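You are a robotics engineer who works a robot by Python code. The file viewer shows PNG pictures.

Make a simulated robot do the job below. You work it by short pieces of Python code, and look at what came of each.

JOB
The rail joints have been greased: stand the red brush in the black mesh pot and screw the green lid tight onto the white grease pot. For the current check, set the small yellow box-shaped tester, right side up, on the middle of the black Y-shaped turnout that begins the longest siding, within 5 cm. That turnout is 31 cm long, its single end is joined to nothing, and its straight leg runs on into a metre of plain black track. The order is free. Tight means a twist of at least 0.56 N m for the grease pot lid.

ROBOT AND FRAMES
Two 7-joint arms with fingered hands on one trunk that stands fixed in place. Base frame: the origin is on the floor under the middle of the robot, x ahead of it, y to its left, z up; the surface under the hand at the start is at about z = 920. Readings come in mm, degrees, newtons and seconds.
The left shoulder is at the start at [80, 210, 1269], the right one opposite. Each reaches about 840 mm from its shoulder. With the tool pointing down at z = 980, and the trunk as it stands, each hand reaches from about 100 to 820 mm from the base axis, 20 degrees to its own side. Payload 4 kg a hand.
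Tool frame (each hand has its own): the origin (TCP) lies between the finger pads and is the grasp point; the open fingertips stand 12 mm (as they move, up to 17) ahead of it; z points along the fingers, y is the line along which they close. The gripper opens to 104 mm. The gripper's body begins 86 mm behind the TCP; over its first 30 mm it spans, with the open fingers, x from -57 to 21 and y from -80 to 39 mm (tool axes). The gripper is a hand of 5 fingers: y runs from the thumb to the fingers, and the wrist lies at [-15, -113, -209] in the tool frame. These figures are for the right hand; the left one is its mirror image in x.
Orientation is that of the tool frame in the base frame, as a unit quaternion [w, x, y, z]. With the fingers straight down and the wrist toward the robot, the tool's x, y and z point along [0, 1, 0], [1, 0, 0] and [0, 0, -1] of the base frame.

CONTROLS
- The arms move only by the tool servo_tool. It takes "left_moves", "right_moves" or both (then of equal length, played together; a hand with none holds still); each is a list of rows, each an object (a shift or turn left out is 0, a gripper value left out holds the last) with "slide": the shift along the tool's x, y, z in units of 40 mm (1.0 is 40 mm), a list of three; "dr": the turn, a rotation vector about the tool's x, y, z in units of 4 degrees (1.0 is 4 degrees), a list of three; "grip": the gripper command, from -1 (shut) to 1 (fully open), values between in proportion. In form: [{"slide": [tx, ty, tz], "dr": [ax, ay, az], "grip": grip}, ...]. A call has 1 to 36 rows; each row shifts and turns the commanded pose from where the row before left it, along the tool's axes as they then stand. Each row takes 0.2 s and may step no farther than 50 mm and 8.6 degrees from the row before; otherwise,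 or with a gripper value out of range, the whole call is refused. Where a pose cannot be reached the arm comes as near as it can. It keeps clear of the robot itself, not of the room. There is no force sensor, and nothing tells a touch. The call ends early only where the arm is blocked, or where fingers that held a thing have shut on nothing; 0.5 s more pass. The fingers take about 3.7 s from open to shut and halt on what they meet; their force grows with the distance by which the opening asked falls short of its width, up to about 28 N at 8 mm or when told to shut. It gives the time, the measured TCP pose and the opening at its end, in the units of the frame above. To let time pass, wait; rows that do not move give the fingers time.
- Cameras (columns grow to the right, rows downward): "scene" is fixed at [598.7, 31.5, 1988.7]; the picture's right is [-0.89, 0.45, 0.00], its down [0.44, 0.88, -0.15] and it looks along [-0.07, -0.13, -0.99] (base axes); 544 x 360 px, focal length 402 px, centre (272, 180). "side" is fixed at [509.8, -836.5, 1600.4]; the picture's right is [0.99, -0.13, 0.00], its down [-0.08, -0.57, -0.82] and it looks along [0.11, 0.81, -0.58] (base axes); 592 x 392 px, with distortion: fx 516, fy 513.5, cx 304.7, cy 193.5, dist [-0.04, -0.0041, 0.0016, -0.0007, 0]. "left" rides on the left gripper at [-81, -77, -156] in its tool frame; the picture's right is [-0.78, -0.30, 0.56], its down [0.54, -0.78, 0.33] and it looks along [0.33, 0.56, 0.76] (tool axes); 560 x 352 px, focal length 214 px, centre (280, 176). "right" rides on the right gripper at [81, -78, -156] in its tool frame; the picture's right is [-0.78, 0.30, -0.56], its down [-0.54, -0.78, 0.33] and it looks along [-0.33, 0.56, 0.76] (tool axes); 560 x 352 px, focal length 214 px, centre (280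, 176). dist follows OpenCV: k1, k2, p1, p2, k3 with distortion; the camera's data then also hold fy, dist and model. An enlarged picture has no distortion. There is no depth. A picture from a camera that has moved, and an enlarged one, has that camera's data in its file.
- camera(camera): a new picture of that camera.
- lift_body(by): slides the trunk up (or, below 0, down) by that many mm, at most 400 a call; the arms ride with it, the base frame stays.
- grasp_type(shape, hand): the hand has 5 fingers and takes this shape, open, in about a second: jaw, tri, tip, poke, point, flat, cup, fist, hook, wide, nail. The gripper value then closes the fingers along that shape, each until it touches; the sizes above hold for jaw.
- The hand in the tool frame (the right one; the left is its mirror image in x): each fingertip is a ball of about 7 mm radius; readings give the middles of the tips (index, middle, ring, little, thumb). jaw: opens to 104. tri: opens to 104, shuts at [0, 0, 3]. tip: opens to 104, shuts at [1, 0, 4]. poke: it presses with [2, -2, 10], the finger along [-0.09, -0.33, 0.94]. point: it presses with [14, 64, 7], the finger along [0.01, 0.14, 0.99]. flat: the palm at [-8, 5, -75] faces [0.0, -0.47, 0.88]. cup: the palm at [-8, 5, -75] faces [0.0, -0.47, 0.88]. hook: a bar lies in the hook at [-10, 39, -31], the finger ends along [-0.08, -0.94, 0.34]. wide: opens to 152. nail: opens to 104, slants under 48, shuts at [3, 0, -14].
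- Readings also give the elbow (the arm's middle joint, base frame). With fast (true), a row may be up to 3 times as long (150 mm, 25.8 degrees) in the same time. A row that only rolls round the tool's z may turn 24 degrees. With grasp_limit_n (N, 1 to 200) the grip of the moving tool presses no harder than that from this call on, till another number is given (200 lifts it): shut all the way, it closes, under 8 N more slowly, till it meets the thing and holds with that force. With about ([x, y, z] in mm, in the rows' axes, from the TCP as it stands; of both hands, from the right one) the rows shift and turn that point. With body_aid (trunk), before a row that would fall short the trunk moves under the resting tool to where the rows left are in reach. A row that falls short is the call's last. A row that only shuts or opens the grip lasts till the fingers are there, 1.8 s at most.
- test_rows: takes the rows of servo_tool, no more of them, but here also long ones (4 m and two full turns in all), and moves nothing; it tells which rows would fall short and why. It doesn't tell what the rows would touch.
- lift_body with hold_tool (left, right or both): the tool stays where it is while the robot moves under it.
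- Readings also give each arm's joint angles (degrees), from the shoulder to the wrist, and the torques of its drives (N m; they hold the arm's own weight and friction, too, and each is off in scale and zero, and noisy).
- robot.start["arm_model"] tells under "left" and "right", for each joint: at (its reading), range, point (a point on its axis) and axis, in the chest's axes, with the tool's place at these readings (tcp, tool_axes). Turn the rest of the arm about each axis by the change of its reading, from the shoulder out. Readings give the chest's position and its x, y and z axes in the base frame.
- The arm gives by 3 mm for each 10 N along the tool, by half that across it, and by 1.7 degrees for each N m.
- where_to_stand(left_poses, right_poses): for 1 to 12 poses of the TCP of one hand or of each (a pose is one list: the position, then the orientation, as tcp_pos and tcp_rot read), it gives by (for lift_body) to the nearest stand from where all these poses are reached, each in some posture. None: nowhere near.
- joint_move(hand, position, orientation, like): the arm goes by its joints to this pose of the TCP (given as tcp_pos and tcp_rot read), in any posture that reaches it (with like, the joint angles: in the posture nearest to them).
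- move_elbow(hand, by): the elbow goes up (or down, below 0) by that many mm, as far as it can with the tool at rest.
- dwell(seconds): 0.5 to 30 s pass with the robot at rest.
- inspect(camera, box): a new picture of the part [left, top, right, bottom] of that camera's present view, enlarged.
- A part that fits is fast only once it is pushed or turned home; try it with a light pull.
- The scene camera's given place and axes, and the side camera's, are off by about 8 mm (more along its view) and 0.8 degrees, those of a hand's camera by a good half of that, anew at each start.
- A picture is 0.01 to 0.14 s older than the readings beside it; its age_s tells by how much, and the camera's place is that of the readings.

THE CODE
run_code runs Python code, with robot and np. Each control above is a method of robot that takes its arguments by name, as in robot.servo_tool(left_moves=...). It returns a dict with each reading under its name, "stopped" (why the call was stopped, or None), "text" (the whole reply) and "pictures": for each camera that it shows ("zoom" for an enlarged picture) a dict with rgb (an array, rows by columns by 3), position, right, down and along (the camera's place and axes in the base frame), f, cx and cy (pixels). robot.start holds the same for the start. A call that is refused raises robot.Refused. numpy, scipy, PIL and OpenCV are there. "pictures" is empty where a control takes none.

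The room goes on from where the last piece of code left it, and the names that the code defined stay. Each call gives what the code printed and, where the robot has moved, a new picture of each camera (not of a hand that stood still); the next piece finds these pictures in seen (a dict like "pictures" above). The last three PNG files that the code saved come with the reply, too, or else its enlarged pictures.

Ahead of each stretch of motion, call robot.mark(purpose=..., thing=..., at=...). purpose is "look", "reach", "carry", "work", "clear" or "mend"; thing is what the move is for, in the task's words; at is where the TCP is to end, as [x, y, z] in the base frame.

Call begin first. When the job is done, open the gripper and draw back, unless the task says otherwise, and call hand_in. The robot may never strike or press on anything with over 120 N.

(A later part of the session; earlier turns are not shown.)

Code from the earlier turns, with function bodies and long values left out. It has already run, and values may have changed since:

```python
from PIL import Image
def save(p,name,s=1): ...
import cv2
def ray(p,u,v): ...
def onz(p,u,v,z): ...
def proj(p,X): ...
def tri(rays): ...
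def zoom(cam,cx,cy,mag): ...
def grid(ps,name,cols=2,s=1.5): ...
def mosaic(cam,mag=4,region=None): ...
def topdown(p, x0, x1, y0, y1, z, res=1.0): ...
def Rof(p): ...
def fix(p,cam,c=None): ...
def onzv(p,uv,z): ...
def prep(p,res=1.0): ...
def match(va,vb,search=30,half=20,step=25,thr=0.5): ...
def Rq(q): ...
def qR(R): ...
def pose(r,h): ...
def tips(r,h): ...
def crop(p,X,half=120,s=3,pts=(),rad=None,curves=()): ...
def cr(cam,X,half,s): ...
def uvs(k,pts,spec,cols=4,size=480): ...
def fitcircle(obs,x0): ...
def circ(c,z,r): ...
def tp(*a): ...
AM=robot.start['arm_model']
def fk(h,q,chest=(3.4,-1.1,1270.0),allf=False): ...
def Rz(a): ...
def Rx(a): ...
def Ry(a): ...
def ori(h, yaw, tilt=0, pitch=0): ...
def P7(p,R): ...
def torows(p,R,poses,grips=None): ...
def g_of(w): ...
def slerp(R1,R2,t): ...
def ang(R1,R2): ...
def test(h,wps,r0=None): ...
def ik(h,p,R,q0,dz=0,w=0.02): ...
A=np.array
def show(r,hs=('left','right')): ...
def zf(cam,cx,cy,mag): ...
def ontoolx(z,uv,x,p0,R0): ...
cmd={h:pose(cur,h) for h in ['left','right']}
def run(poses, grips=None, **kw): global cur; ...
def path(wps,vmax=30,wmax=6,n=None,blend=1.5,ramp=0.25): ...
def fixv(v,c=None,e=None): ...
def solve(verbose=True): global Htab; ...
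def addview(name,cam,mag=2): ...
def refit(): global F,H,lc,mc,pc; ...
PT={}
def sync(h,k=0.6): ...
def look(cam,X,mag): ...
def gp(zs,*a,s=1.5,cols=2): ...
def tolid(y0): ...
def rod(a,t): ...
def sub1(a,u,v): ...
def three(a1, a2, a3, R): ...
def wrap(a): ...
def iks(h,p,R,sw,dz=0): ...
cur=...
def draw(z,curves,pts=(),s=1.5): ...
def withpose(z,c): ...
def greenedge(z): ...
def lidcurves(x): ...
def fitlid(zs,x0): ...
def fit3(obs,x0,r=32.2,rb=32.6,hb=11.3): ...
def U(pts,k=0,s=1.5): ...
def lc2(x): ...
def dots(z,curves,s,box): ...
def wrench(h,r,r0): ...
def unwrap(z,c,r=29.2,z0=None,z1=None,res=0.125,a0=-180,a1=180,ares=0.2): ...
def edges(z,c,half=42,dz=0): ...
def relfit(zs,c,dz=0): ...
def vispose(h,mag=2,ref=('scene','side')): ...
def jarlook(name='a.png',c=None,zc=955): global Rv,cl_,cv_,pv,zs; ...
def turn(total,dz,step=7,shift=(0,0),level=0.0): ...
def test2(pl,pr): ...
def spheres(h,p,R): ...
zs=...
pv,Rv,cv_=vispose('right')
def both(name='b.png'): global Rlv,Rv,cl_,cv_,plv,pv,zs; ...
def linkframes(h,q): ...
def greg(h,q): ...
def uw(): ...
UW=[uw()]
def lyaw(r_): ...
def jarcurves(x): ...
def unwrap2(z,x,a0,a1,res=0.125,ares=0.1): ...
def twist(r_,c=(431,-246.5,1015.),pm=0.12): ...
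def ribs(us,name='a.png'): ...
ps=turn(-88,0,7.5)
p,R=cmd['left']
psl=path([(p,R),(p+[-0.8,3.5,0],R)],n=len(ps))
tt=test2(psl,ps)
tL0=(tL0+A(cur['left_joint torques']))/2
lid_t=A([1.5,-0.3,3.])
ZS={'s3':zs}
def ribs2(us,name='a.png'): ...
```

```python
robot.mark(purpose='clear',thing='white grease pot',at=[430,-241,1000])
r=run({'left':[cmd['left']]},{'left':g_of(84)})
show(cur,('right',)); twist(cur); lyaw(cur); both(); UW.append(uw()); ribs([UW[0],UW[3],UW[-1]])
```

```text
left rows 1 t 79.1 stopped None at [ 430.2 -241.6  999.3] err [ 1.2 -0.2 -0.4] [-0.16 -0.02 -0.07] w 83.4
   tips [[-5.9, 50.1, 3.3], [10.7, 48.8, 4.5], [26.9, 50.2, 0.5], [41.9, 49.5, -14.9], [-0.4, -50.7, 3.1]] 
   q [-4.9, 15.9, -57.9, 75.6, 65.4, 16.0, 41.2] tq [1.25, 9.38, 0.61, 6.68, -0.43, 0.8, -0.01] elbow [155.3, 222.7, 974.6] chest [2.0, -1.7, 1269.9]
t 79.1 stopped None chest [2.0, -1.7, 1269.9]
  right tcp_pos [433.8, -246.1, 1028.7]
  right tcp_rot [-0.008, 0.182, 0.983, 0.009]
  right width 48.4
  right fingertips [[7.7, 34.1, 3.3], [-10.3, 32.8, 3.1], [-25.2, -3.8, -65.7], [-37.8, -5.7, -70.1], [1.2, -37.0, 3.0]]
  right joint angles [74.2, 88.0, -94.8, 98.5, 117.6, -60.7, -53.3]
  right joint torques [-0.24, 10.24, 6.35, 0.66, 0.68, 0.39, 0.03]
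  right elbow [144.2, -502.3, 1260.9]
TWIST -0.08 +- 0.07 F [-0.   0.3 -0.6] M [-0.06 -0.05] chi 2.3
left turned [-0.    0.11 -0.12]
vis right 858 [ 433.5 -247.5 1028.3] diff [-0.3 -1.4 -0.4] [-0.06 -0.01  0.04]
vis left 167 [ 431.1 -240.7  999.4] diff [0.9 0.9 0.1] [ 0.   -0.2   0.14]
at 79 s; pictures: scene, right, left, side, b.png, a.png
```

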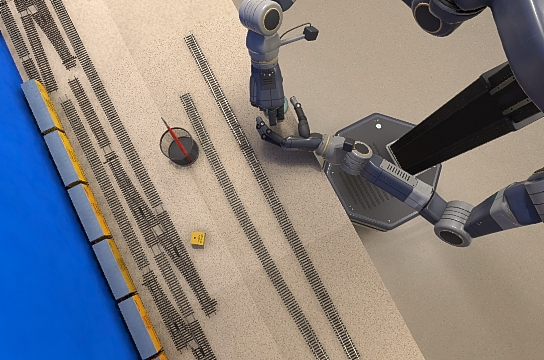

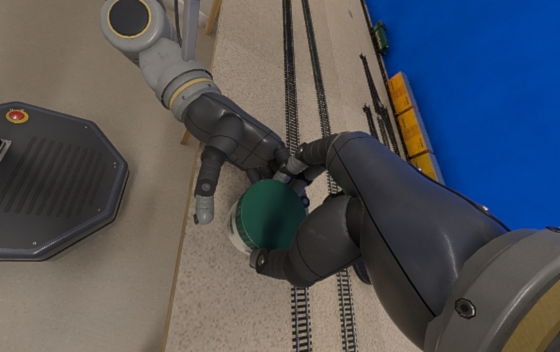

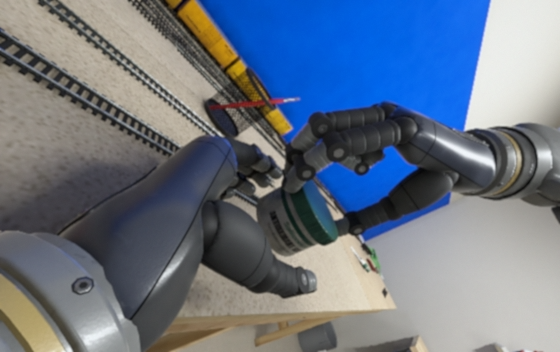

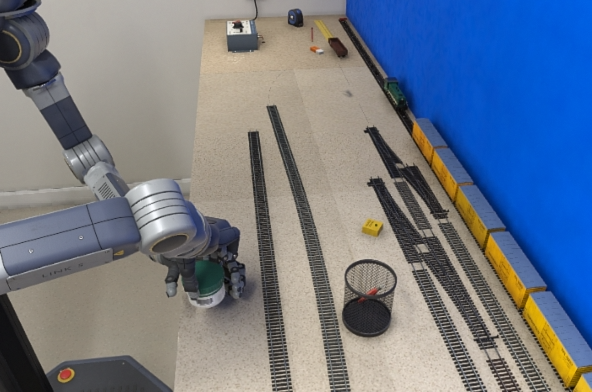

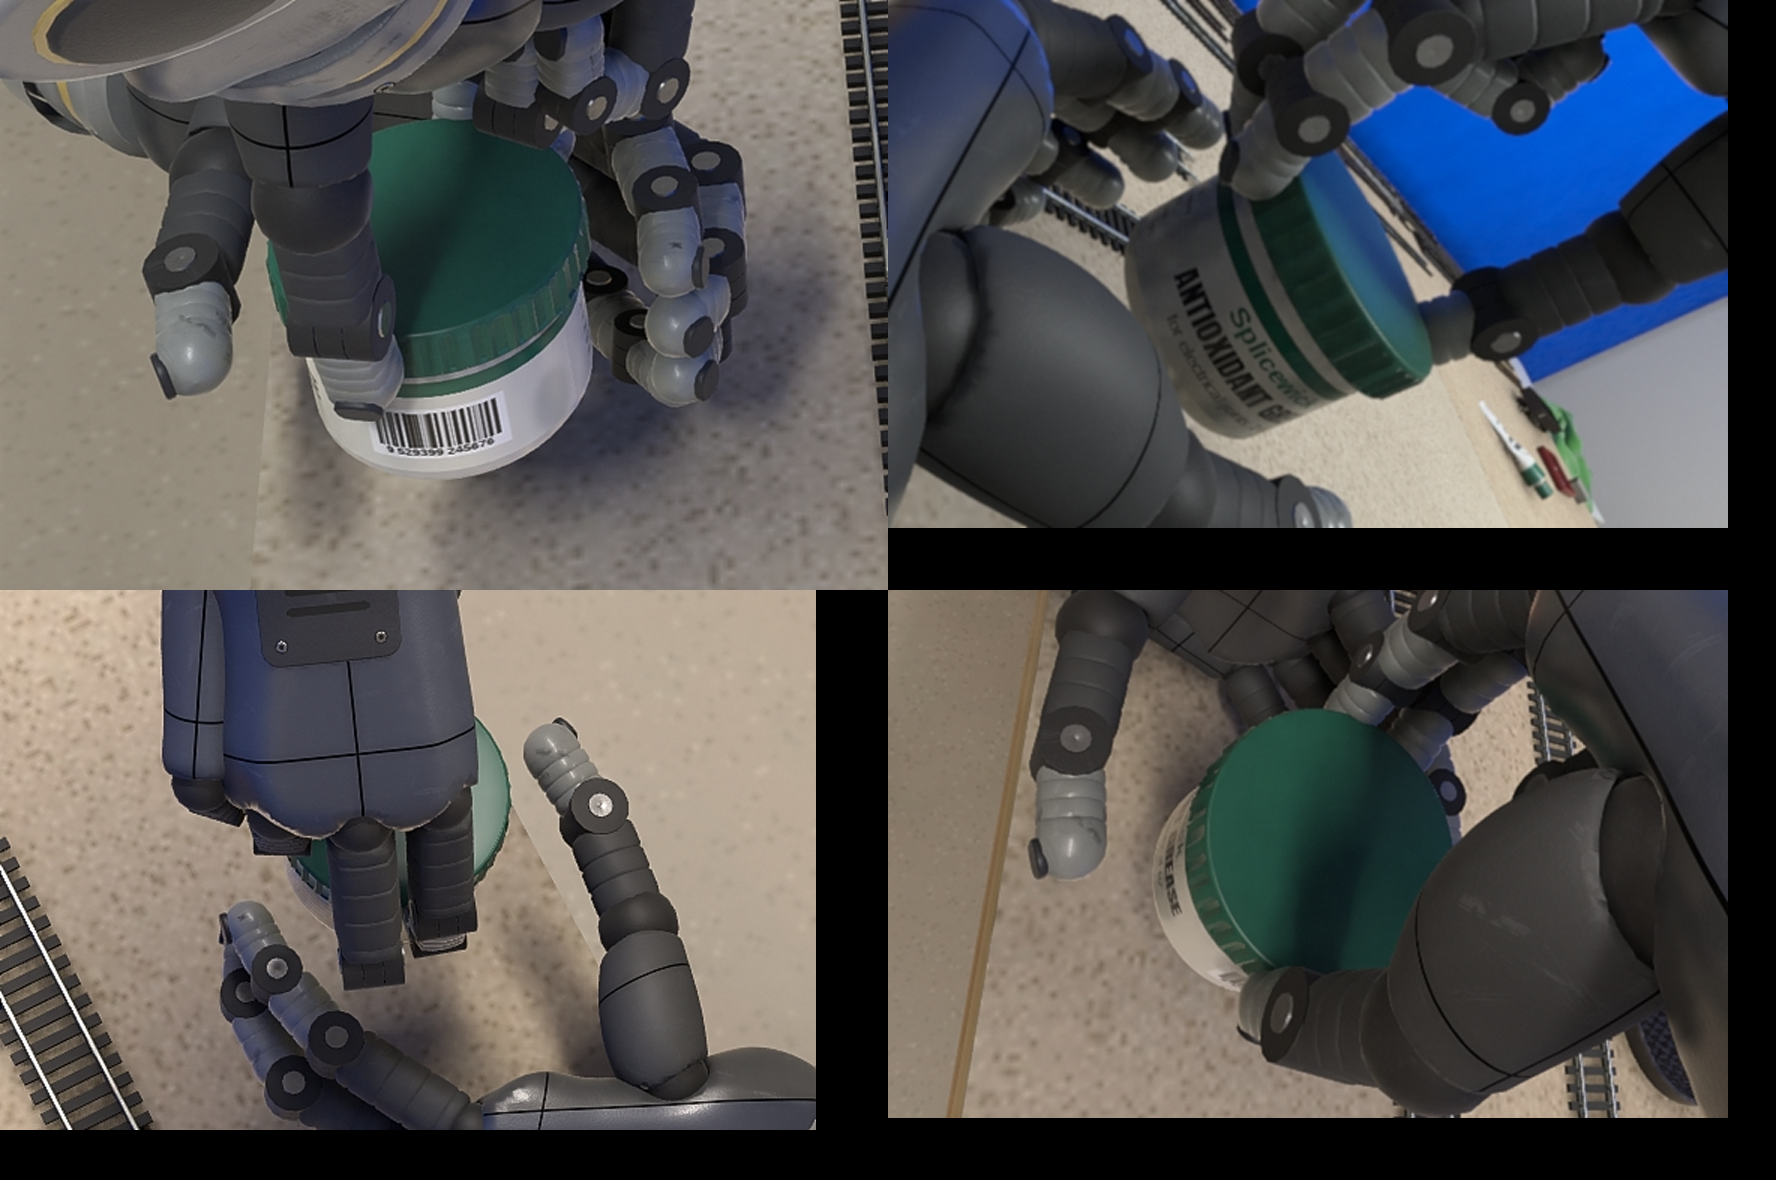

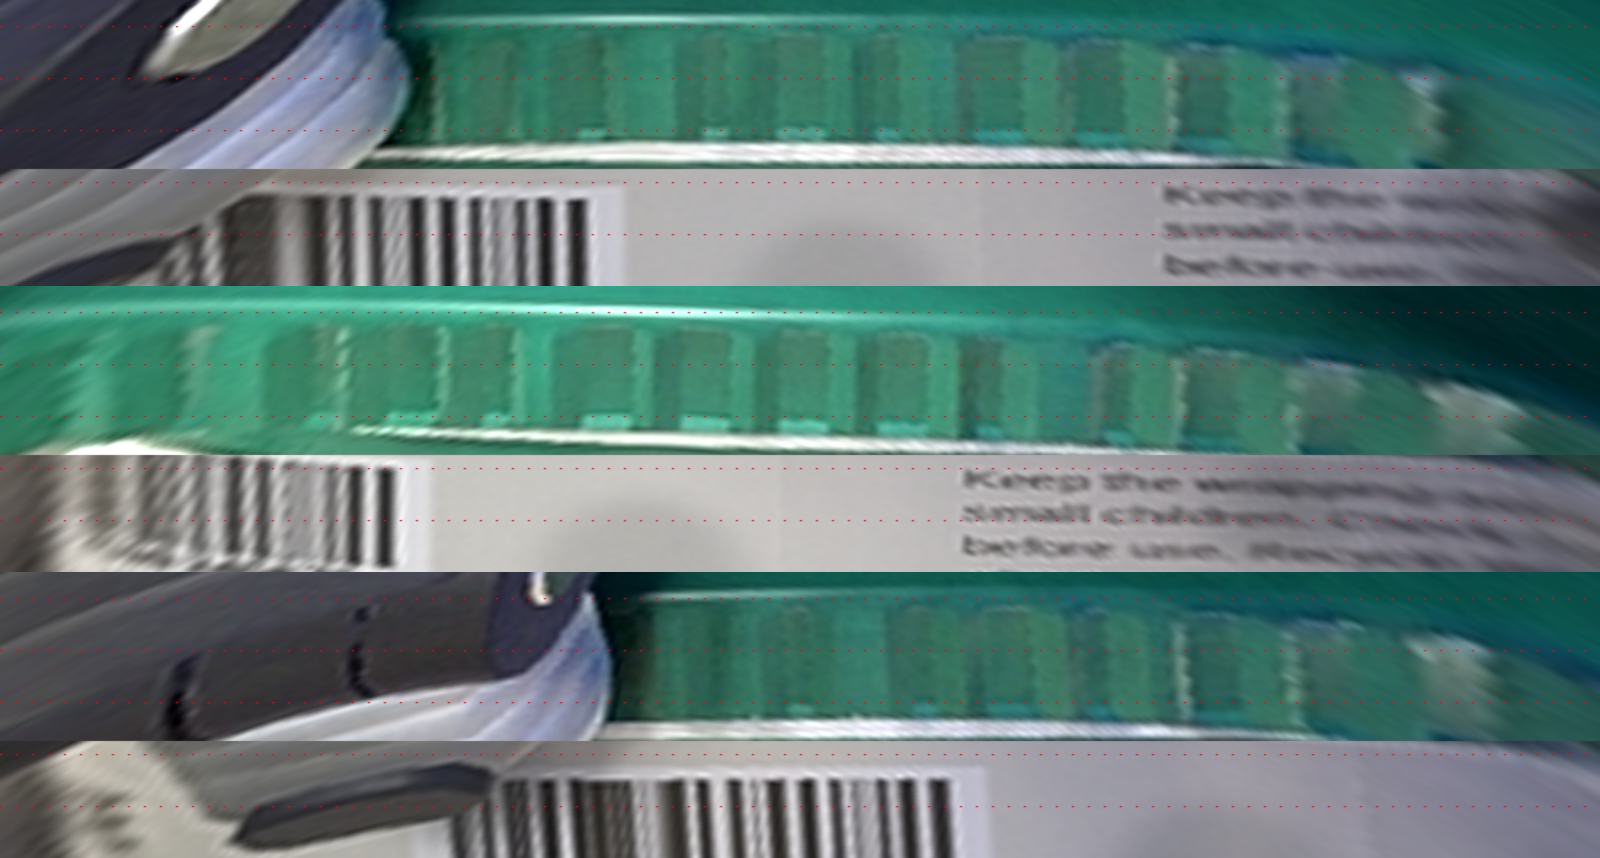

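```python
obs=[(zs[0],U([(445,118),(390,126),(540,153),(420,336),(500,313),(560,270)]),'t'),(zs[0],U([(430,376),(510,353)]),'b'),
     (zs[1],U([(1385,218),(1415,285)],1),'t'),(zs[1],U([(1285,290),(1335,360)],1),'b'),
     (zs[2],U([(511,795),(492,735),(495,855)],2),'t'),
     (zs[3],U([(1315,708),(1205,842),(1448,822),(1400,740)],3),'t')]
x=fit3(obs,np.r_[pv,0,0],rb=32.2)
grid([draw(z,jarcurves(x)) for z in zs],'b.png',2,1)
T0=PT['tester']; T1=PT['target']
for h,yaw,y2,t,pt in [('left',56,32,38,4),('left',56,32,42,4),('right',-34,-34,36,4)]:
    for dz in [-80,-120,-160]:
        for nm,pp,yy in [('pick',[T0[0],T0[1],934],yaw),('place',[T1[0],T1[1],938],y2)]:
            print(h,t,dz,nm,[(np.round(x_[0]).astype(int).tolist(),np.round(x_[2]).tolist()) for x_ in iks(h,A(pp),ori(h,yy,t,pt),30,dz)])
```

```text
[ 430.83 -248.43 1033.23   -1.34   -3.02] [ 0.4  0.9 -2.7  0.2  0.8  1.5  0.1  0.9  1.3 -0.9  1.3 -1.6  0.7 -0.2  1.5  0.7 -0.1 -0.7  1. ]
left 38 -80 pick [([-23, 67, -32, 27, -19, -63, 117], [334.0, 116.0, 1059.0]), ([-23, 67, -32, 27, 161, 63, -64], [334.0, 116.0, 1059.0])]
left 38 -80 place [([-12, 73, -31, 16, 8, -35, 76], [357.0, 160.0, 1086.0]), ([-12, 73, -31, 16, -172, 35, -104], [357.0, 160.0, 1086.0])]
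left 38 -120 pick [([-22, 70, -32, 31, -17, -68, 113], [340.0, 117.0, 1031.0]), ([-22, 70, -32, 31, 163, 68, -67], [340.0, 117.0, 1031.0])]
left 38 -120 place [([-11, 75, -31, 21, 10, -41, 74], [361.0, 165.0, 1054.0]), ([-11, 75, -31, 21, -170, 41, -106], [361.0, 165.0, 1054.0])]
left 38 -160 pick [([-21, 73, -31, 33, -15, -71, 109], [346.0, 117.0, 1006.0]), ([-21, 73, -31, 33, 165, 71, -71], [346.0, 117.0, 1006.0])]
left 38 -160 place [([-11, 78, -31, 23, 11, -46, 73], [366.0, 167.0, 1029.0]), ([-11, 78, -31, 23, -169, 46, -107], [366.0, 167.0, 1029.0])]
left 42 -80 pick [([-21, 64, -33, 32, -21, -62, 120], [329.0, 126.0, 1044.0]), ([-21, 64, -33, 32, 159, 62, -60], [329.0, 126.0, 1044.0])]
left 42 -80 place [([-10, 70, -32, 20, 9, -33, 77], [353.0, 171.0, 1071.0]), ([-10, 70, -32, 20, -171, 33, -103], [353.0, 171.0, 1071.0])]
left 42 -120 pick [([-20, 67, -33, 36, -18, -66, 116], [336.0, 127.0, 1015.0]), ([-20, 67, -33, 36, 162, 66, -64], [336.0, 127.0, 1015.0])]
left 42 -120 place [([-9, 72, -31, 25, 11, -39, 76], [358.0, 176.0, 1040.0]), ([-9, 72, -31, 25, -169, 39, -104], [358.0, 176.0, 1040.0])]
left 42 -160 pick [([-20, 70, -32, 38, -17, -70, 112], [343.0, 126.0, 990.0]), ([-20, 70, -32, 38, 163, 70, -68], [343.0, 126.0, 990.0])]
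left 42 -160 place [([-9, 75, -31, 28, 12, -44, 74], [363.0, 178.0, 1014.0]), ([-9, 75, -31, 28, -168, 44, -106], [363.0, 178.0, 1014.0])]
right 36 -80 pick [([2, 56, -36, 52, 6, -54, 78], [320.0, -229.0, 1010.0]), ([2, 56, -36, 52, -174, 54, -102], [320.0, -229.0, 1010.0])]
right 36 -80 place [([-12, 73, -31, 17, 6, -38, 77], [358.0, -163.0, 1086.0]), ([-12, 73, -31, 17, -174, 38, -103], [358.0, -163.0, 1086.0])]
right 36 -120 pick [([2, 60, -35, 55, 7, -59, 76], [330.0, -229.0, 984.0]), ([2, 60, -35, 55, -173, 59, -104], [330.0, -229.0, 984.0])]
right 36 -120 place [([-11, 75, -31, 21, 8, -44, 75], [362.0, -168.0, 1055.0]), ([-11, 75, -31, 21, -172, 44, -105], [362.0, -168.0, 1055.0])]
right 36 -160 pick [([2, 63, -34, 56, 9, -64, 75], [340.0, -228.0, 961.0]), ([2, 63, -34, 56, -171, 64, -105], [340.0, -228.0, 961.0])]
right 36 -160 place [([-10, 78, -31, 23, 9, -49, 74], [367.0, -169.0, 1031.0]), ([-10, 78, -31, 23, -171, 49, -106], [367.0, -169.0, 1031.0])]
at 79 s; pictures: b.png
```

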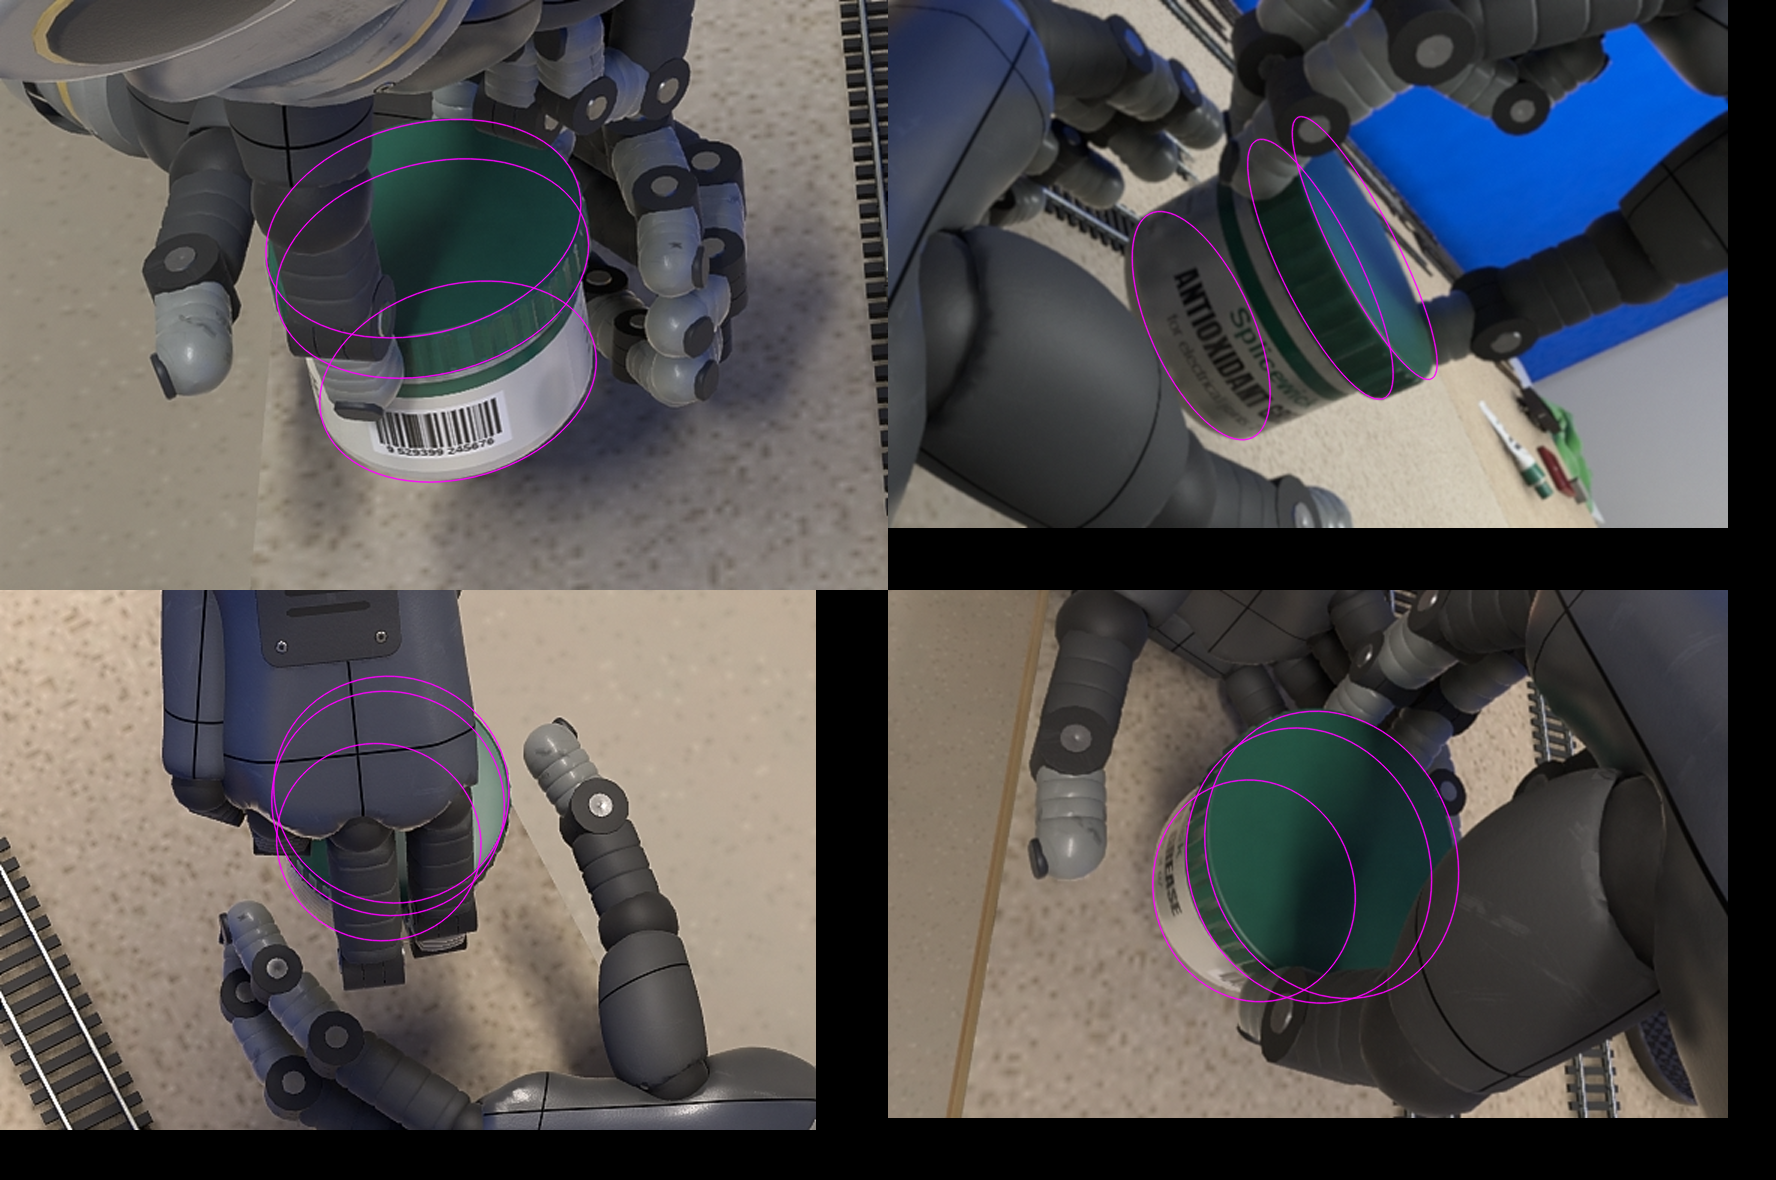

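```python
show(cur,('right','left'))
print(cmd)
import inspect as I
print(cur.keys())
```

```text
t 79.1 stopped None chest [2.0, -1.7, 1269.9]
  right tcp_pos [433.8, -246.1, 1028.7]
  right tcp_rot [-0.008, 0.182, 0.983, 0.009]
  right width 48.4
  right fingertips [[7.7, 34.1, 3.3], [-10.3, 32.8, 3.1], [-25.2, -3.8, -65.7], [-37.8, -5.7, -70.1], [1.2, -37.0, 3.0]]
  right joint angles [74.2, 88.0, -94.8, 98.5, 117.6, -60.7, -53.3]
  right joint torques [-0.24, 10.24, 6.35, 0.66, 0.68, 0.39, 0.03]
  right elbow [144.2, -502.3, 1260.9]
  left tcp_pos [430.2, -241.6, 999.3]
  left tcp_rot [0.544, 0.456, 0.497, -0.499]
  left width 83.4
  left fingertips [[-5.9, 50.1, 3.3], [10.7, 48.8, 4.5], [26.9, 50.2, 0.5], [41.9, 49.5, -14.9], [-0.4, -50.7, 3.1]]
  left joint angles [-4.9, 15.9, -57.9, 75.6, 65.4, 16.0, 41.2]
  left joint torques [1.25, 9.38, 0.61, 6.68, -0.43, 0.8, -0.01]
  left elbow [155.3, 222.7, 974.6]
{'left': (array([ 429. , -241.4,  999.7]), array([[ 0.00759612,  0.9961947 ,  0.08682409],
       [-0.08682409,  0.08715574, -0.99240388],
       [-0.9961947 , -0.        ,  0.08715574]])), 'right': (array([ 432.3672616 , -246.42387043, 1028.03586651]), array([[-0.93399609,  0.35714828, -0.00981916],
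       [ 0.35685614,  0.93387061,  0.02322471],
       [ 0.01746449,  0.01818776, -0.99968205]]))}
dict_keys(['stopped', 'text', 'clock', 'left_tcp_pos', 'left_tcp_rot', 'left_width', 'left_shape', 'left_fingertips', 'left_joint angles', 'left_joint torques', 'left_elbow', 'right_tcp_pos', 'right_tcp_rot', 'right_width', 'right_shape', 'right_fingertips', 'right_joint angles', 'right_joint torques', 'right_elbow', "left joints allow a turn about the tool's z of", 'trunk travel left (down, up)', 'chest position', 'chest axes', 'pictures'])
at 79 s; pictures: none, as the robot has not moved
```

```python
s=robot.camera(camera='scene')['pictures']['scene']; d=robot.camera(camera='side')['pictures']['side']
grid([s,d],'a.png',1,2.2)
pL,RL=cmd['left']
wl=[(pL,RL),(pL-RL[:,2]*110+A([0,0,18]),RL),(A([440,20,1090.]),ori('left',5,85)),(A([440,120,1150.]),ori('left',5,75))]
psL=path(wl,vmax=36,wmax=6)
print(len(psL)); print(test('left',psL))
print(robot.start['left_tcp_pos'],robot.start['left_tcp_rot'],robot.start['left_joint angles'],robot.start['right_tcp_pos'],robot.start['right_joint angles'])
print(AM['left']['range'],AM['right']['range'])
```

```text
15
every row is in reach
[465.7, 38.8, 1254.3] [-0.001, 0.706, 0.708, 0.0] [18.1, 101.5, -56.9, 97.0, 67.2, -112.3, 68.6] [477.9, -352.2, 1242.3] [62.2, 83.2, -39.3, 96.8, 69.1, -106.9, 19.3]
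[[-107.0, 107.0], [-66.0, 124.0], [-147.0, 147.0], [2.0, 147.0], [-164.0, 164.0], [-115.0, 115.0], [-172.0, 172.0]] [[-107.0, 107.0], [-66.0, 124.0], [-147.0, 147.0], [2.0, 147.0], [-164.0, 164.0], [-115.0, 115.0], [-172.0, 172.0]]
at 79 s; pictures: scene, side, a.png
```

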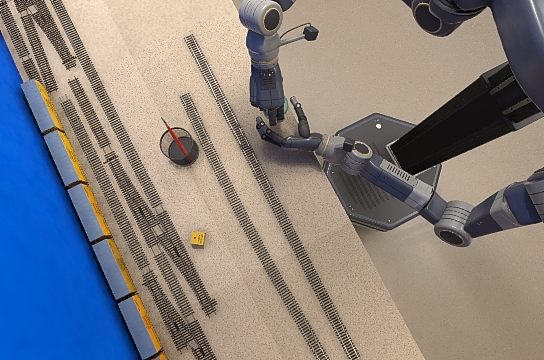

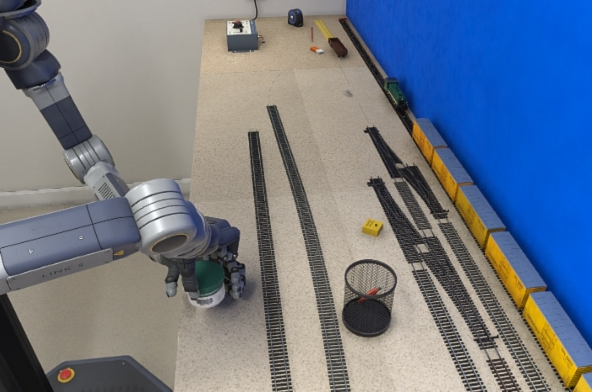

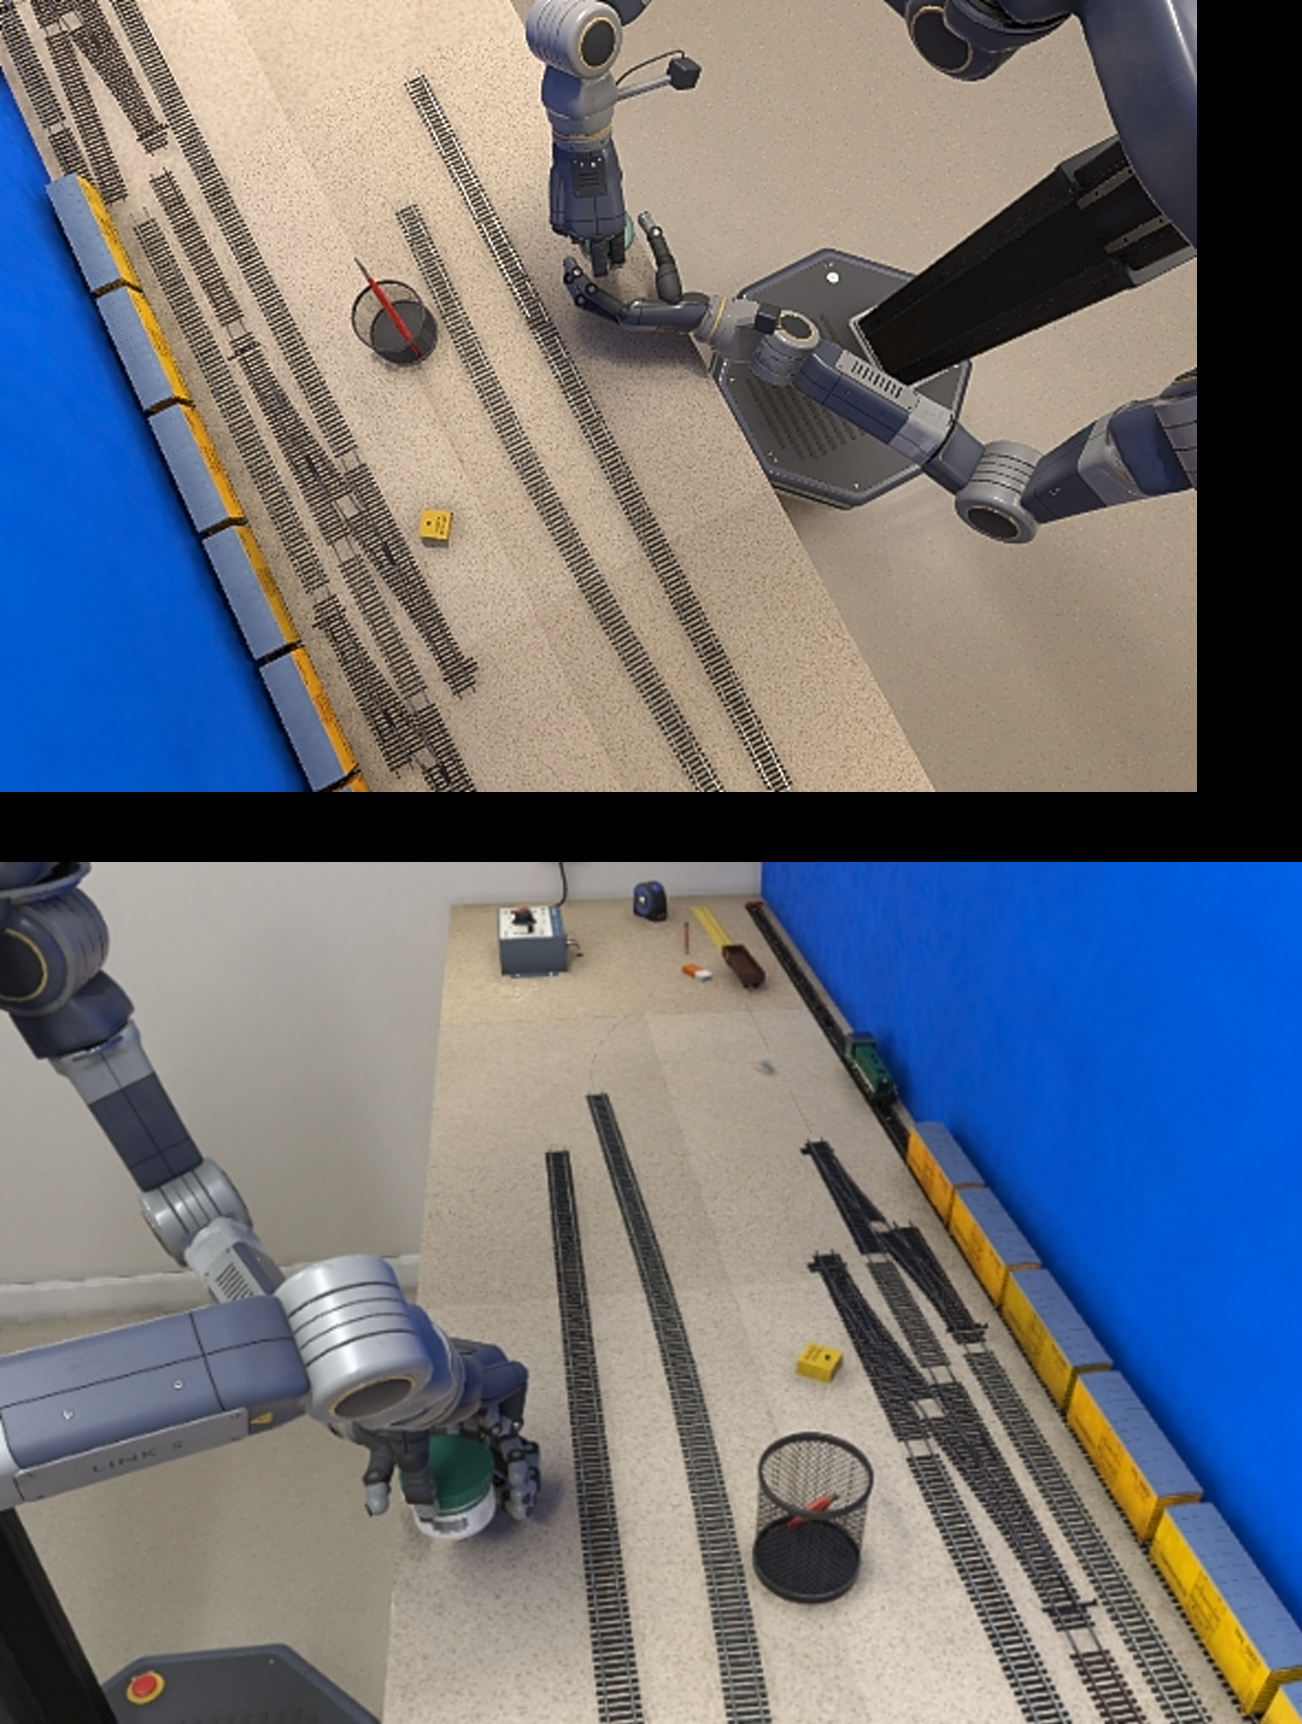

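```python
wl=[(pL,RL),(pL+A([-3,110,3.]),RL),(A([455,0,1075.]),ori('left',5,85)),(A([500,130,1160.]),ori('left',5,72))]
psL=path(wl,vmax=38,wmax=6)
t=test('left',psL); print(len(psL),t)
if t.startswith('every'):
    robot.mark(purpose='clear',thing='white grease pot',at=[500,130,1160])
    run({'left':psL})
    show(cur,('right',))
```

```text
15 every row is in reach
left rows 15 t 83.8 stopped None at [ 500.9  130.1 1158.2] err [ 0.9  0.1 -1.8] [-0.25 -0.2  -0.15] w 83.3
   tips [[-5.6, 49.7, 3.8], [10.7, 48.8, 4.5], [26.9, 50.2, 0.5], [41.9, 49.5, -14.9], [0.4, -49.5, 3.3]] 
   q [77.1, 61.7, -83.2, 109.3, 99.6, -34.6, 44.2] tq [0.87, 10.74, 3.52, 2.53, 0.4, 1.22, -0.01] elbow [117.7, 467.8, 1125.8] chest [2.8, 0.4, 1267.4]
t 83.8 stopped None chest [2.8, 0.4, 1267.4]
  right tcp_pos [433.8, -246.5, 1029.6]
  right tcp_rot [-0.008, 0.182, 0.983, 0.009]
  right width 48.4
  right fingertips [[8.7, 34.1, 4.1], [-7.9, 33.6, 2.7], [-25.2, -3.8, -65.7], [-37.8, -5.7, -70.1], [0.2, -36.6, 2.6]]
  right joint angles [74.2, 88.0, -94.8, 98.4, 117.6, -60.8, -53.4]
  right joint torques [-0.34, 10.25, 6.2, 1.02, 0.68, 0.51, 0.04]
  right elbow [143.7, -504.7, 1257.6]
at 84 s; pictures: scene, left, side
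```

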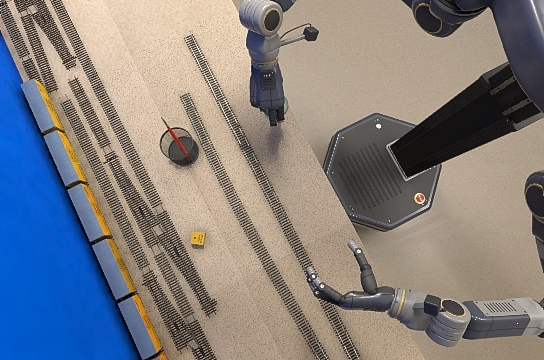

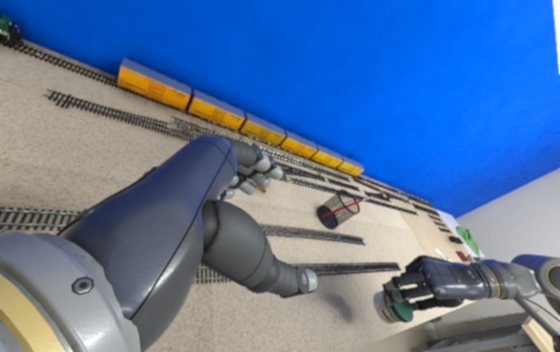

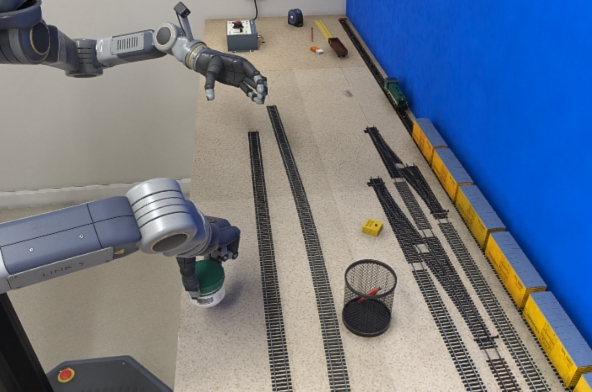

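```python
X=A([431,-248,1010.])
zs=[look('side',X,6),look('right',X,2.5),look('left',X,6),look('scene',X,6)]
grid(zs,'a.png',2,1.5)
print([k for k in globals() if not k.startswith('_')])
print(lid_t, PT)
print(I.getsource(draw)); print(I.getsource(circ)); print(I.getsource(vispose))
```

```text
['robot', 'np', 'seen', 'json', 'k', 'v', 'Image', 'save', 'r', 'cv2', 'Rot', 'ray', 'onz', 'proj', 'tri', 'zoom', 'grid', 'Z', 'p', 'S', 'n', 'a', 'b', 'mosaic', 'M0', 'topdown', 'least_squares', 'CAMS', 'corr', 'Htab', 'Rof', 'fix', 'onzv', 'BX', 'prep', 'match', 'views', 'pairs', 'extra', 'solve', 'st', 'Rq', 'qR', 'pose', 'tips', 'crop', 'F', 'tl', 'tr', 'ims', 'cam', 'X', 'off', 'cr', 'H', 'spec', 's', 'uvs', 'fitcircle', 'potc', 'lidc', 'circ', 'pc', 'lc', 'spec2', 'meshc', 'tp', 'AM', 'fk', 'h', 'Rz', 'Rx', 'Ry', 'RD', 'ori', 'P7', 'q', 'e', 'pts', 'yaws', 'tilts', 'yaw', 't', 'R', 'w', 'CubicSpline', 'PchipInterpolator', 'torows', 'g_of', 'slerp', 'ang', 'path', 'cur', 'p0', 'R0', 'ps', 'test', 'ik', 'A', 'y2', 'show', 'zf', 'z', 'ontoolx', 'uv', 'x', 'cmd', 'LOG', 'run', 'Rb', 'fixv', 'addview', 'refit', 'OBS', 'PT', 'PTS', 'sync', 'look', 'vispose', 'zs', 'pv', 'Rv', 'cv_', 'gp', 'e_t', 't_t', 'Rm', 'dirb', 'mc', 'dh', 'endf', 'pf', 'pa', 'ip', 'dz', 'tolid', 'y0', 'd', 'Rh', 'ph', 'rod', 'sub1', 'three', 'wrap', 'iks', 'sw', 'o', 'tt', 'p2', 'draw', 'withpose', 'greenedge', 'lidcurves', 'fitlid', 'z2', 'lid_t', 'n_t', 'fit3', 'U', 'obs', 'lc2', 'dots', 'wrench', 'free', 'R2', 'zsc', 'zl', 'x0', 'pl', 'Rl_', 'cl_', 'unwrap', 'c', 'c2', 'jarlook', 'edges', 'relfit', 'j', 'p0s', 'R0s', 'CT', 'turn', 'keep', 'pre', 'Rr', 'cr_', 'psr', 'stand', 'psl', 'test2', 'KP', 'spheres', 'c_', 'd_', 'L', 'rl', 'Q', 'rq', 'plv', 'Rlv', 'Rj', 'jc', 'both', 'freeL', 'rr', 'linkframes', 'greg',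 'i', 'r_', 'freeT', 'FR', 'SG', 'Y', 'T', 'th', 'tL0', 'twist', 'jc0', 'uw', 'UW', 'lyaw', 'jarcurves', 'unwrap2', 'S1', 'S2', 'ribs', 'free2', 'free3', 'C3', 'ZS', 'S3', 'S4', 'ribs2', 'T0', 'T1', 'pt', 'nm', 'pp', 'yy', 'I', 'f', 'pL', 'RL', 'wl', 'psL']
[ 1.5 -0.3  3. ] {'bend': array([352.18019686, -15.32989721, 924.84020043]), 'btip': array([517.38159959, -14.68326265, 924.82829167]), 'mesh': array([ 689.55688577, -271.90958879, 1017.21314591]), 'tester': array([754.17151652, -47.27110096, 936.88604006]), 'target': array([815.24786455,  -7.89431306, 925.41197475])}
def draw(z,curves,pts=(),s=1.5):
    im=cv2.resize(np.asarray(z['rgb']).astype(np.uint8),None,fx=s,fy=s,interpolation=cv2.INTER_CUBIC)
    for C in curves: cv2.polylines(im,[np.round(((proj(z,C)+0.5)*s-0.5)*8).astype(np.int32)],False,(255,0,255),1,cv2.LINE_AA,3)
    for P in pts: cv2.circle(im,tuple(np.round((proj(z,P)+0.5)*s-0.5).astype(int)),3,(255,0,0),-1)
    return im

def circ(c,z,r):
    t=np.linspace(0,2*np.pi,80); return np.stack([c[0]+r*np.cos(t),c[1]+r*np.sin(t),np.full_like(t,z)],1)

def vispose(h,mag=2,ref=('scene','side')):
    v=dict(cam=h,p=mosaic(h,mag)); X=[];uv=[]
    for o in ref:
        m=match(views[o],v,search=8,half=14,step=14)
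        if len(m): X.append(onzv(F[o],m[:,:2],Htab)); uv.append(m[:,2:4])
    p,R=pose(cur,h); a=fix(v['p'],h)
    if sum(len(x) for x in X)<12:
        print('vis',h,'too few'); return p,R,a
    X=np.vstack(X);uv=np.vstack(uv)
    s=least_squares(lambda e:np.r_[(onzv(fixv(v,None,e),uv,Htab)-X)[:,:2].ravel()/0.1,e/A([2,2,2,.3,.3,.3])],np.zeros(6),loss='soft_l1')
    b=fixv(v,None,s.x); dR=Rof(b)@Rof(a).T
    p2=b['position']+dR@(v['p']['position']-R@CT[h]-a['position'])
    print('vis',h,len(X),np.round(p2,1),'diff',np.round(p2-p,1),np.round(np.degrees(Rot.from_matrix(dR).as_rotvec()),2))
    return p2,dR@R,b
at 84 s; pictures: a.png
```

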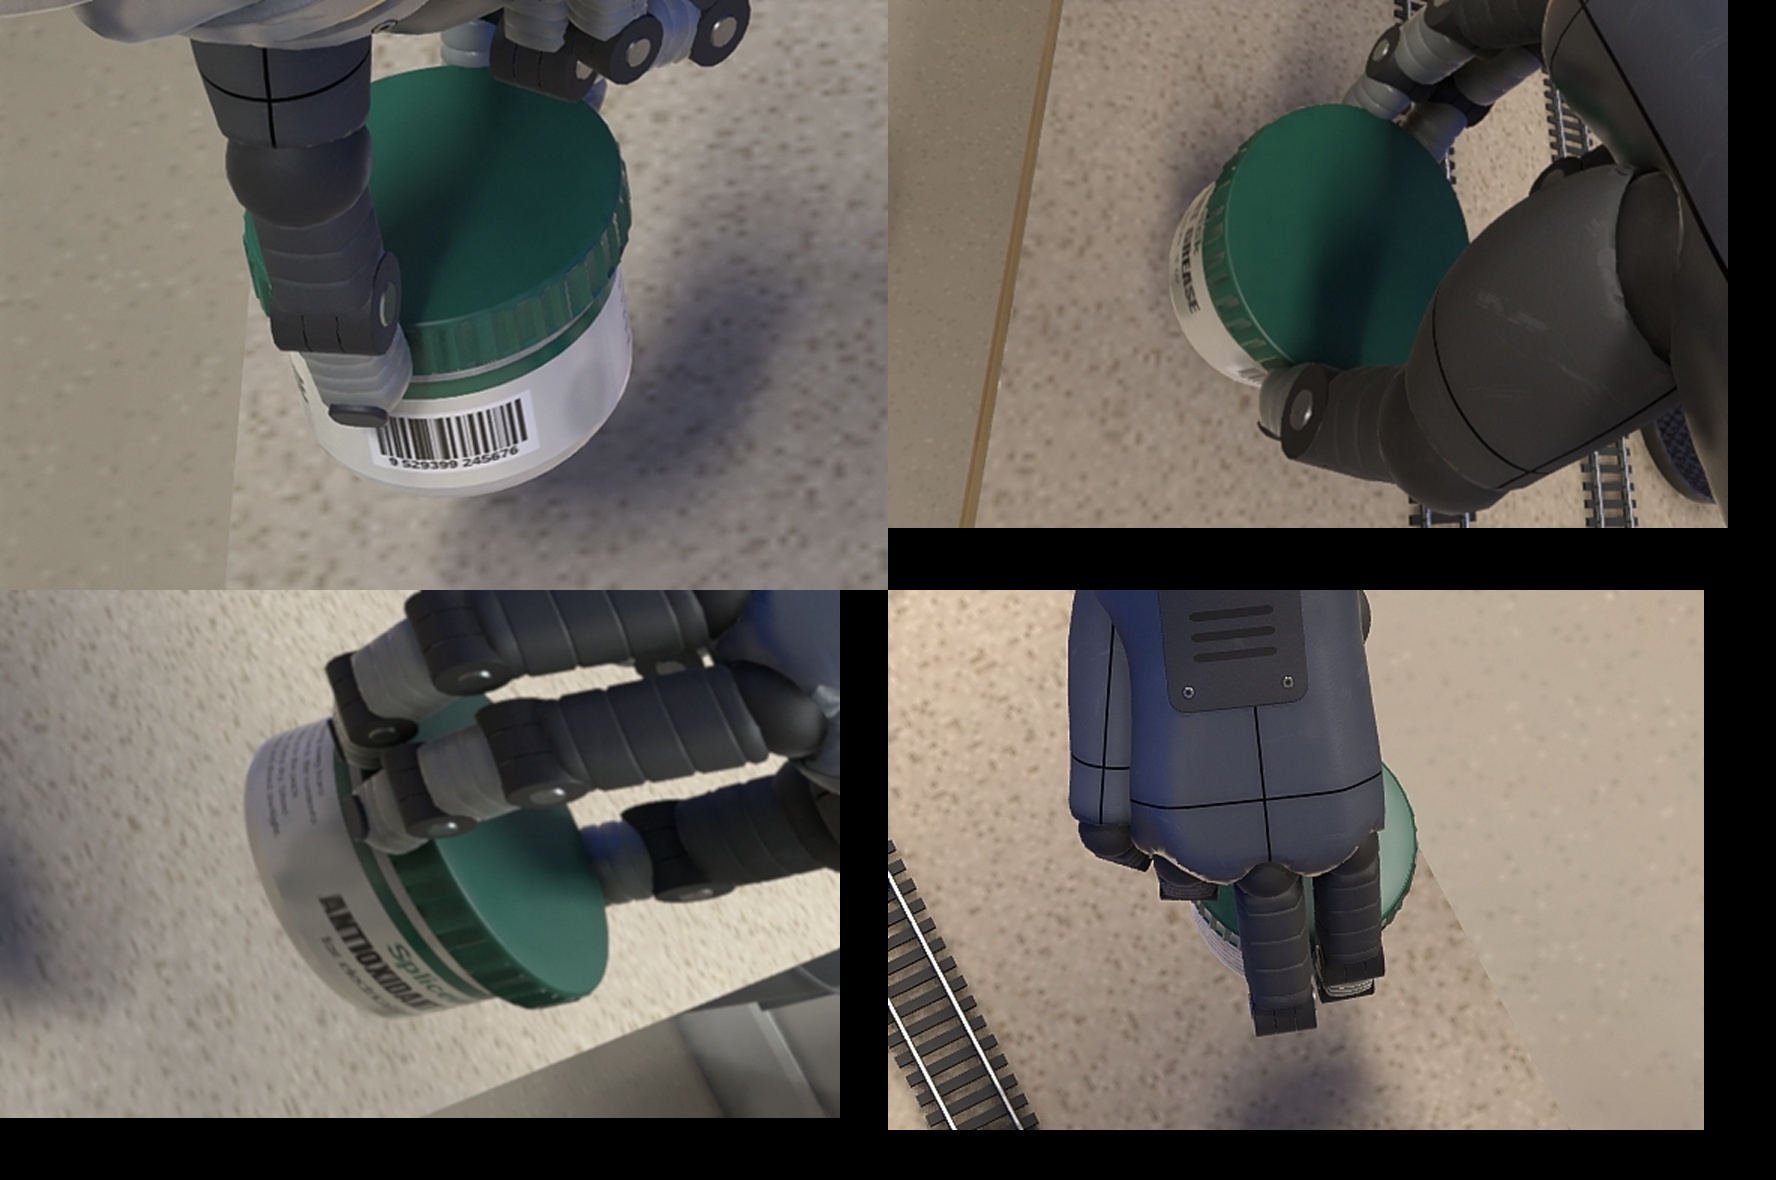

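```python
pv,Rv,cv_=vispose('right')
plv,Rlv,cl_=vispose('left')
zs2=[zs[0],withpose(zs[1],cv_),withpose(zs[2],cl_),zs[3]]
xx=fitlid([zs2[0],zs2[1],zs2[3]],[431,-248,1032.5,-3,-7])
xx2=fitlid(zs2,xx)
grid([draw(z,jarcurves(xx)) for z in zs2],'a.png',2,1)
```

```text
vis right 892 [ 433.8 -246.4 1028.6] diff [ 0.   0.1 -1. ] [-0.08 -0.01  0.04]
vis left 740 [ 500.5  129.4 1158.4] diff [-0.4 -0.7  0.2] [-0.05 -0.09  0.04]
lid [ 431.61 -247.33 1034.46   -2.14    2.8 ] inl 0.34
lid [ 432.64 -246.66 1031.85    1.09    1.81] inl 0.34
at 84 s; pictures: a.png
```

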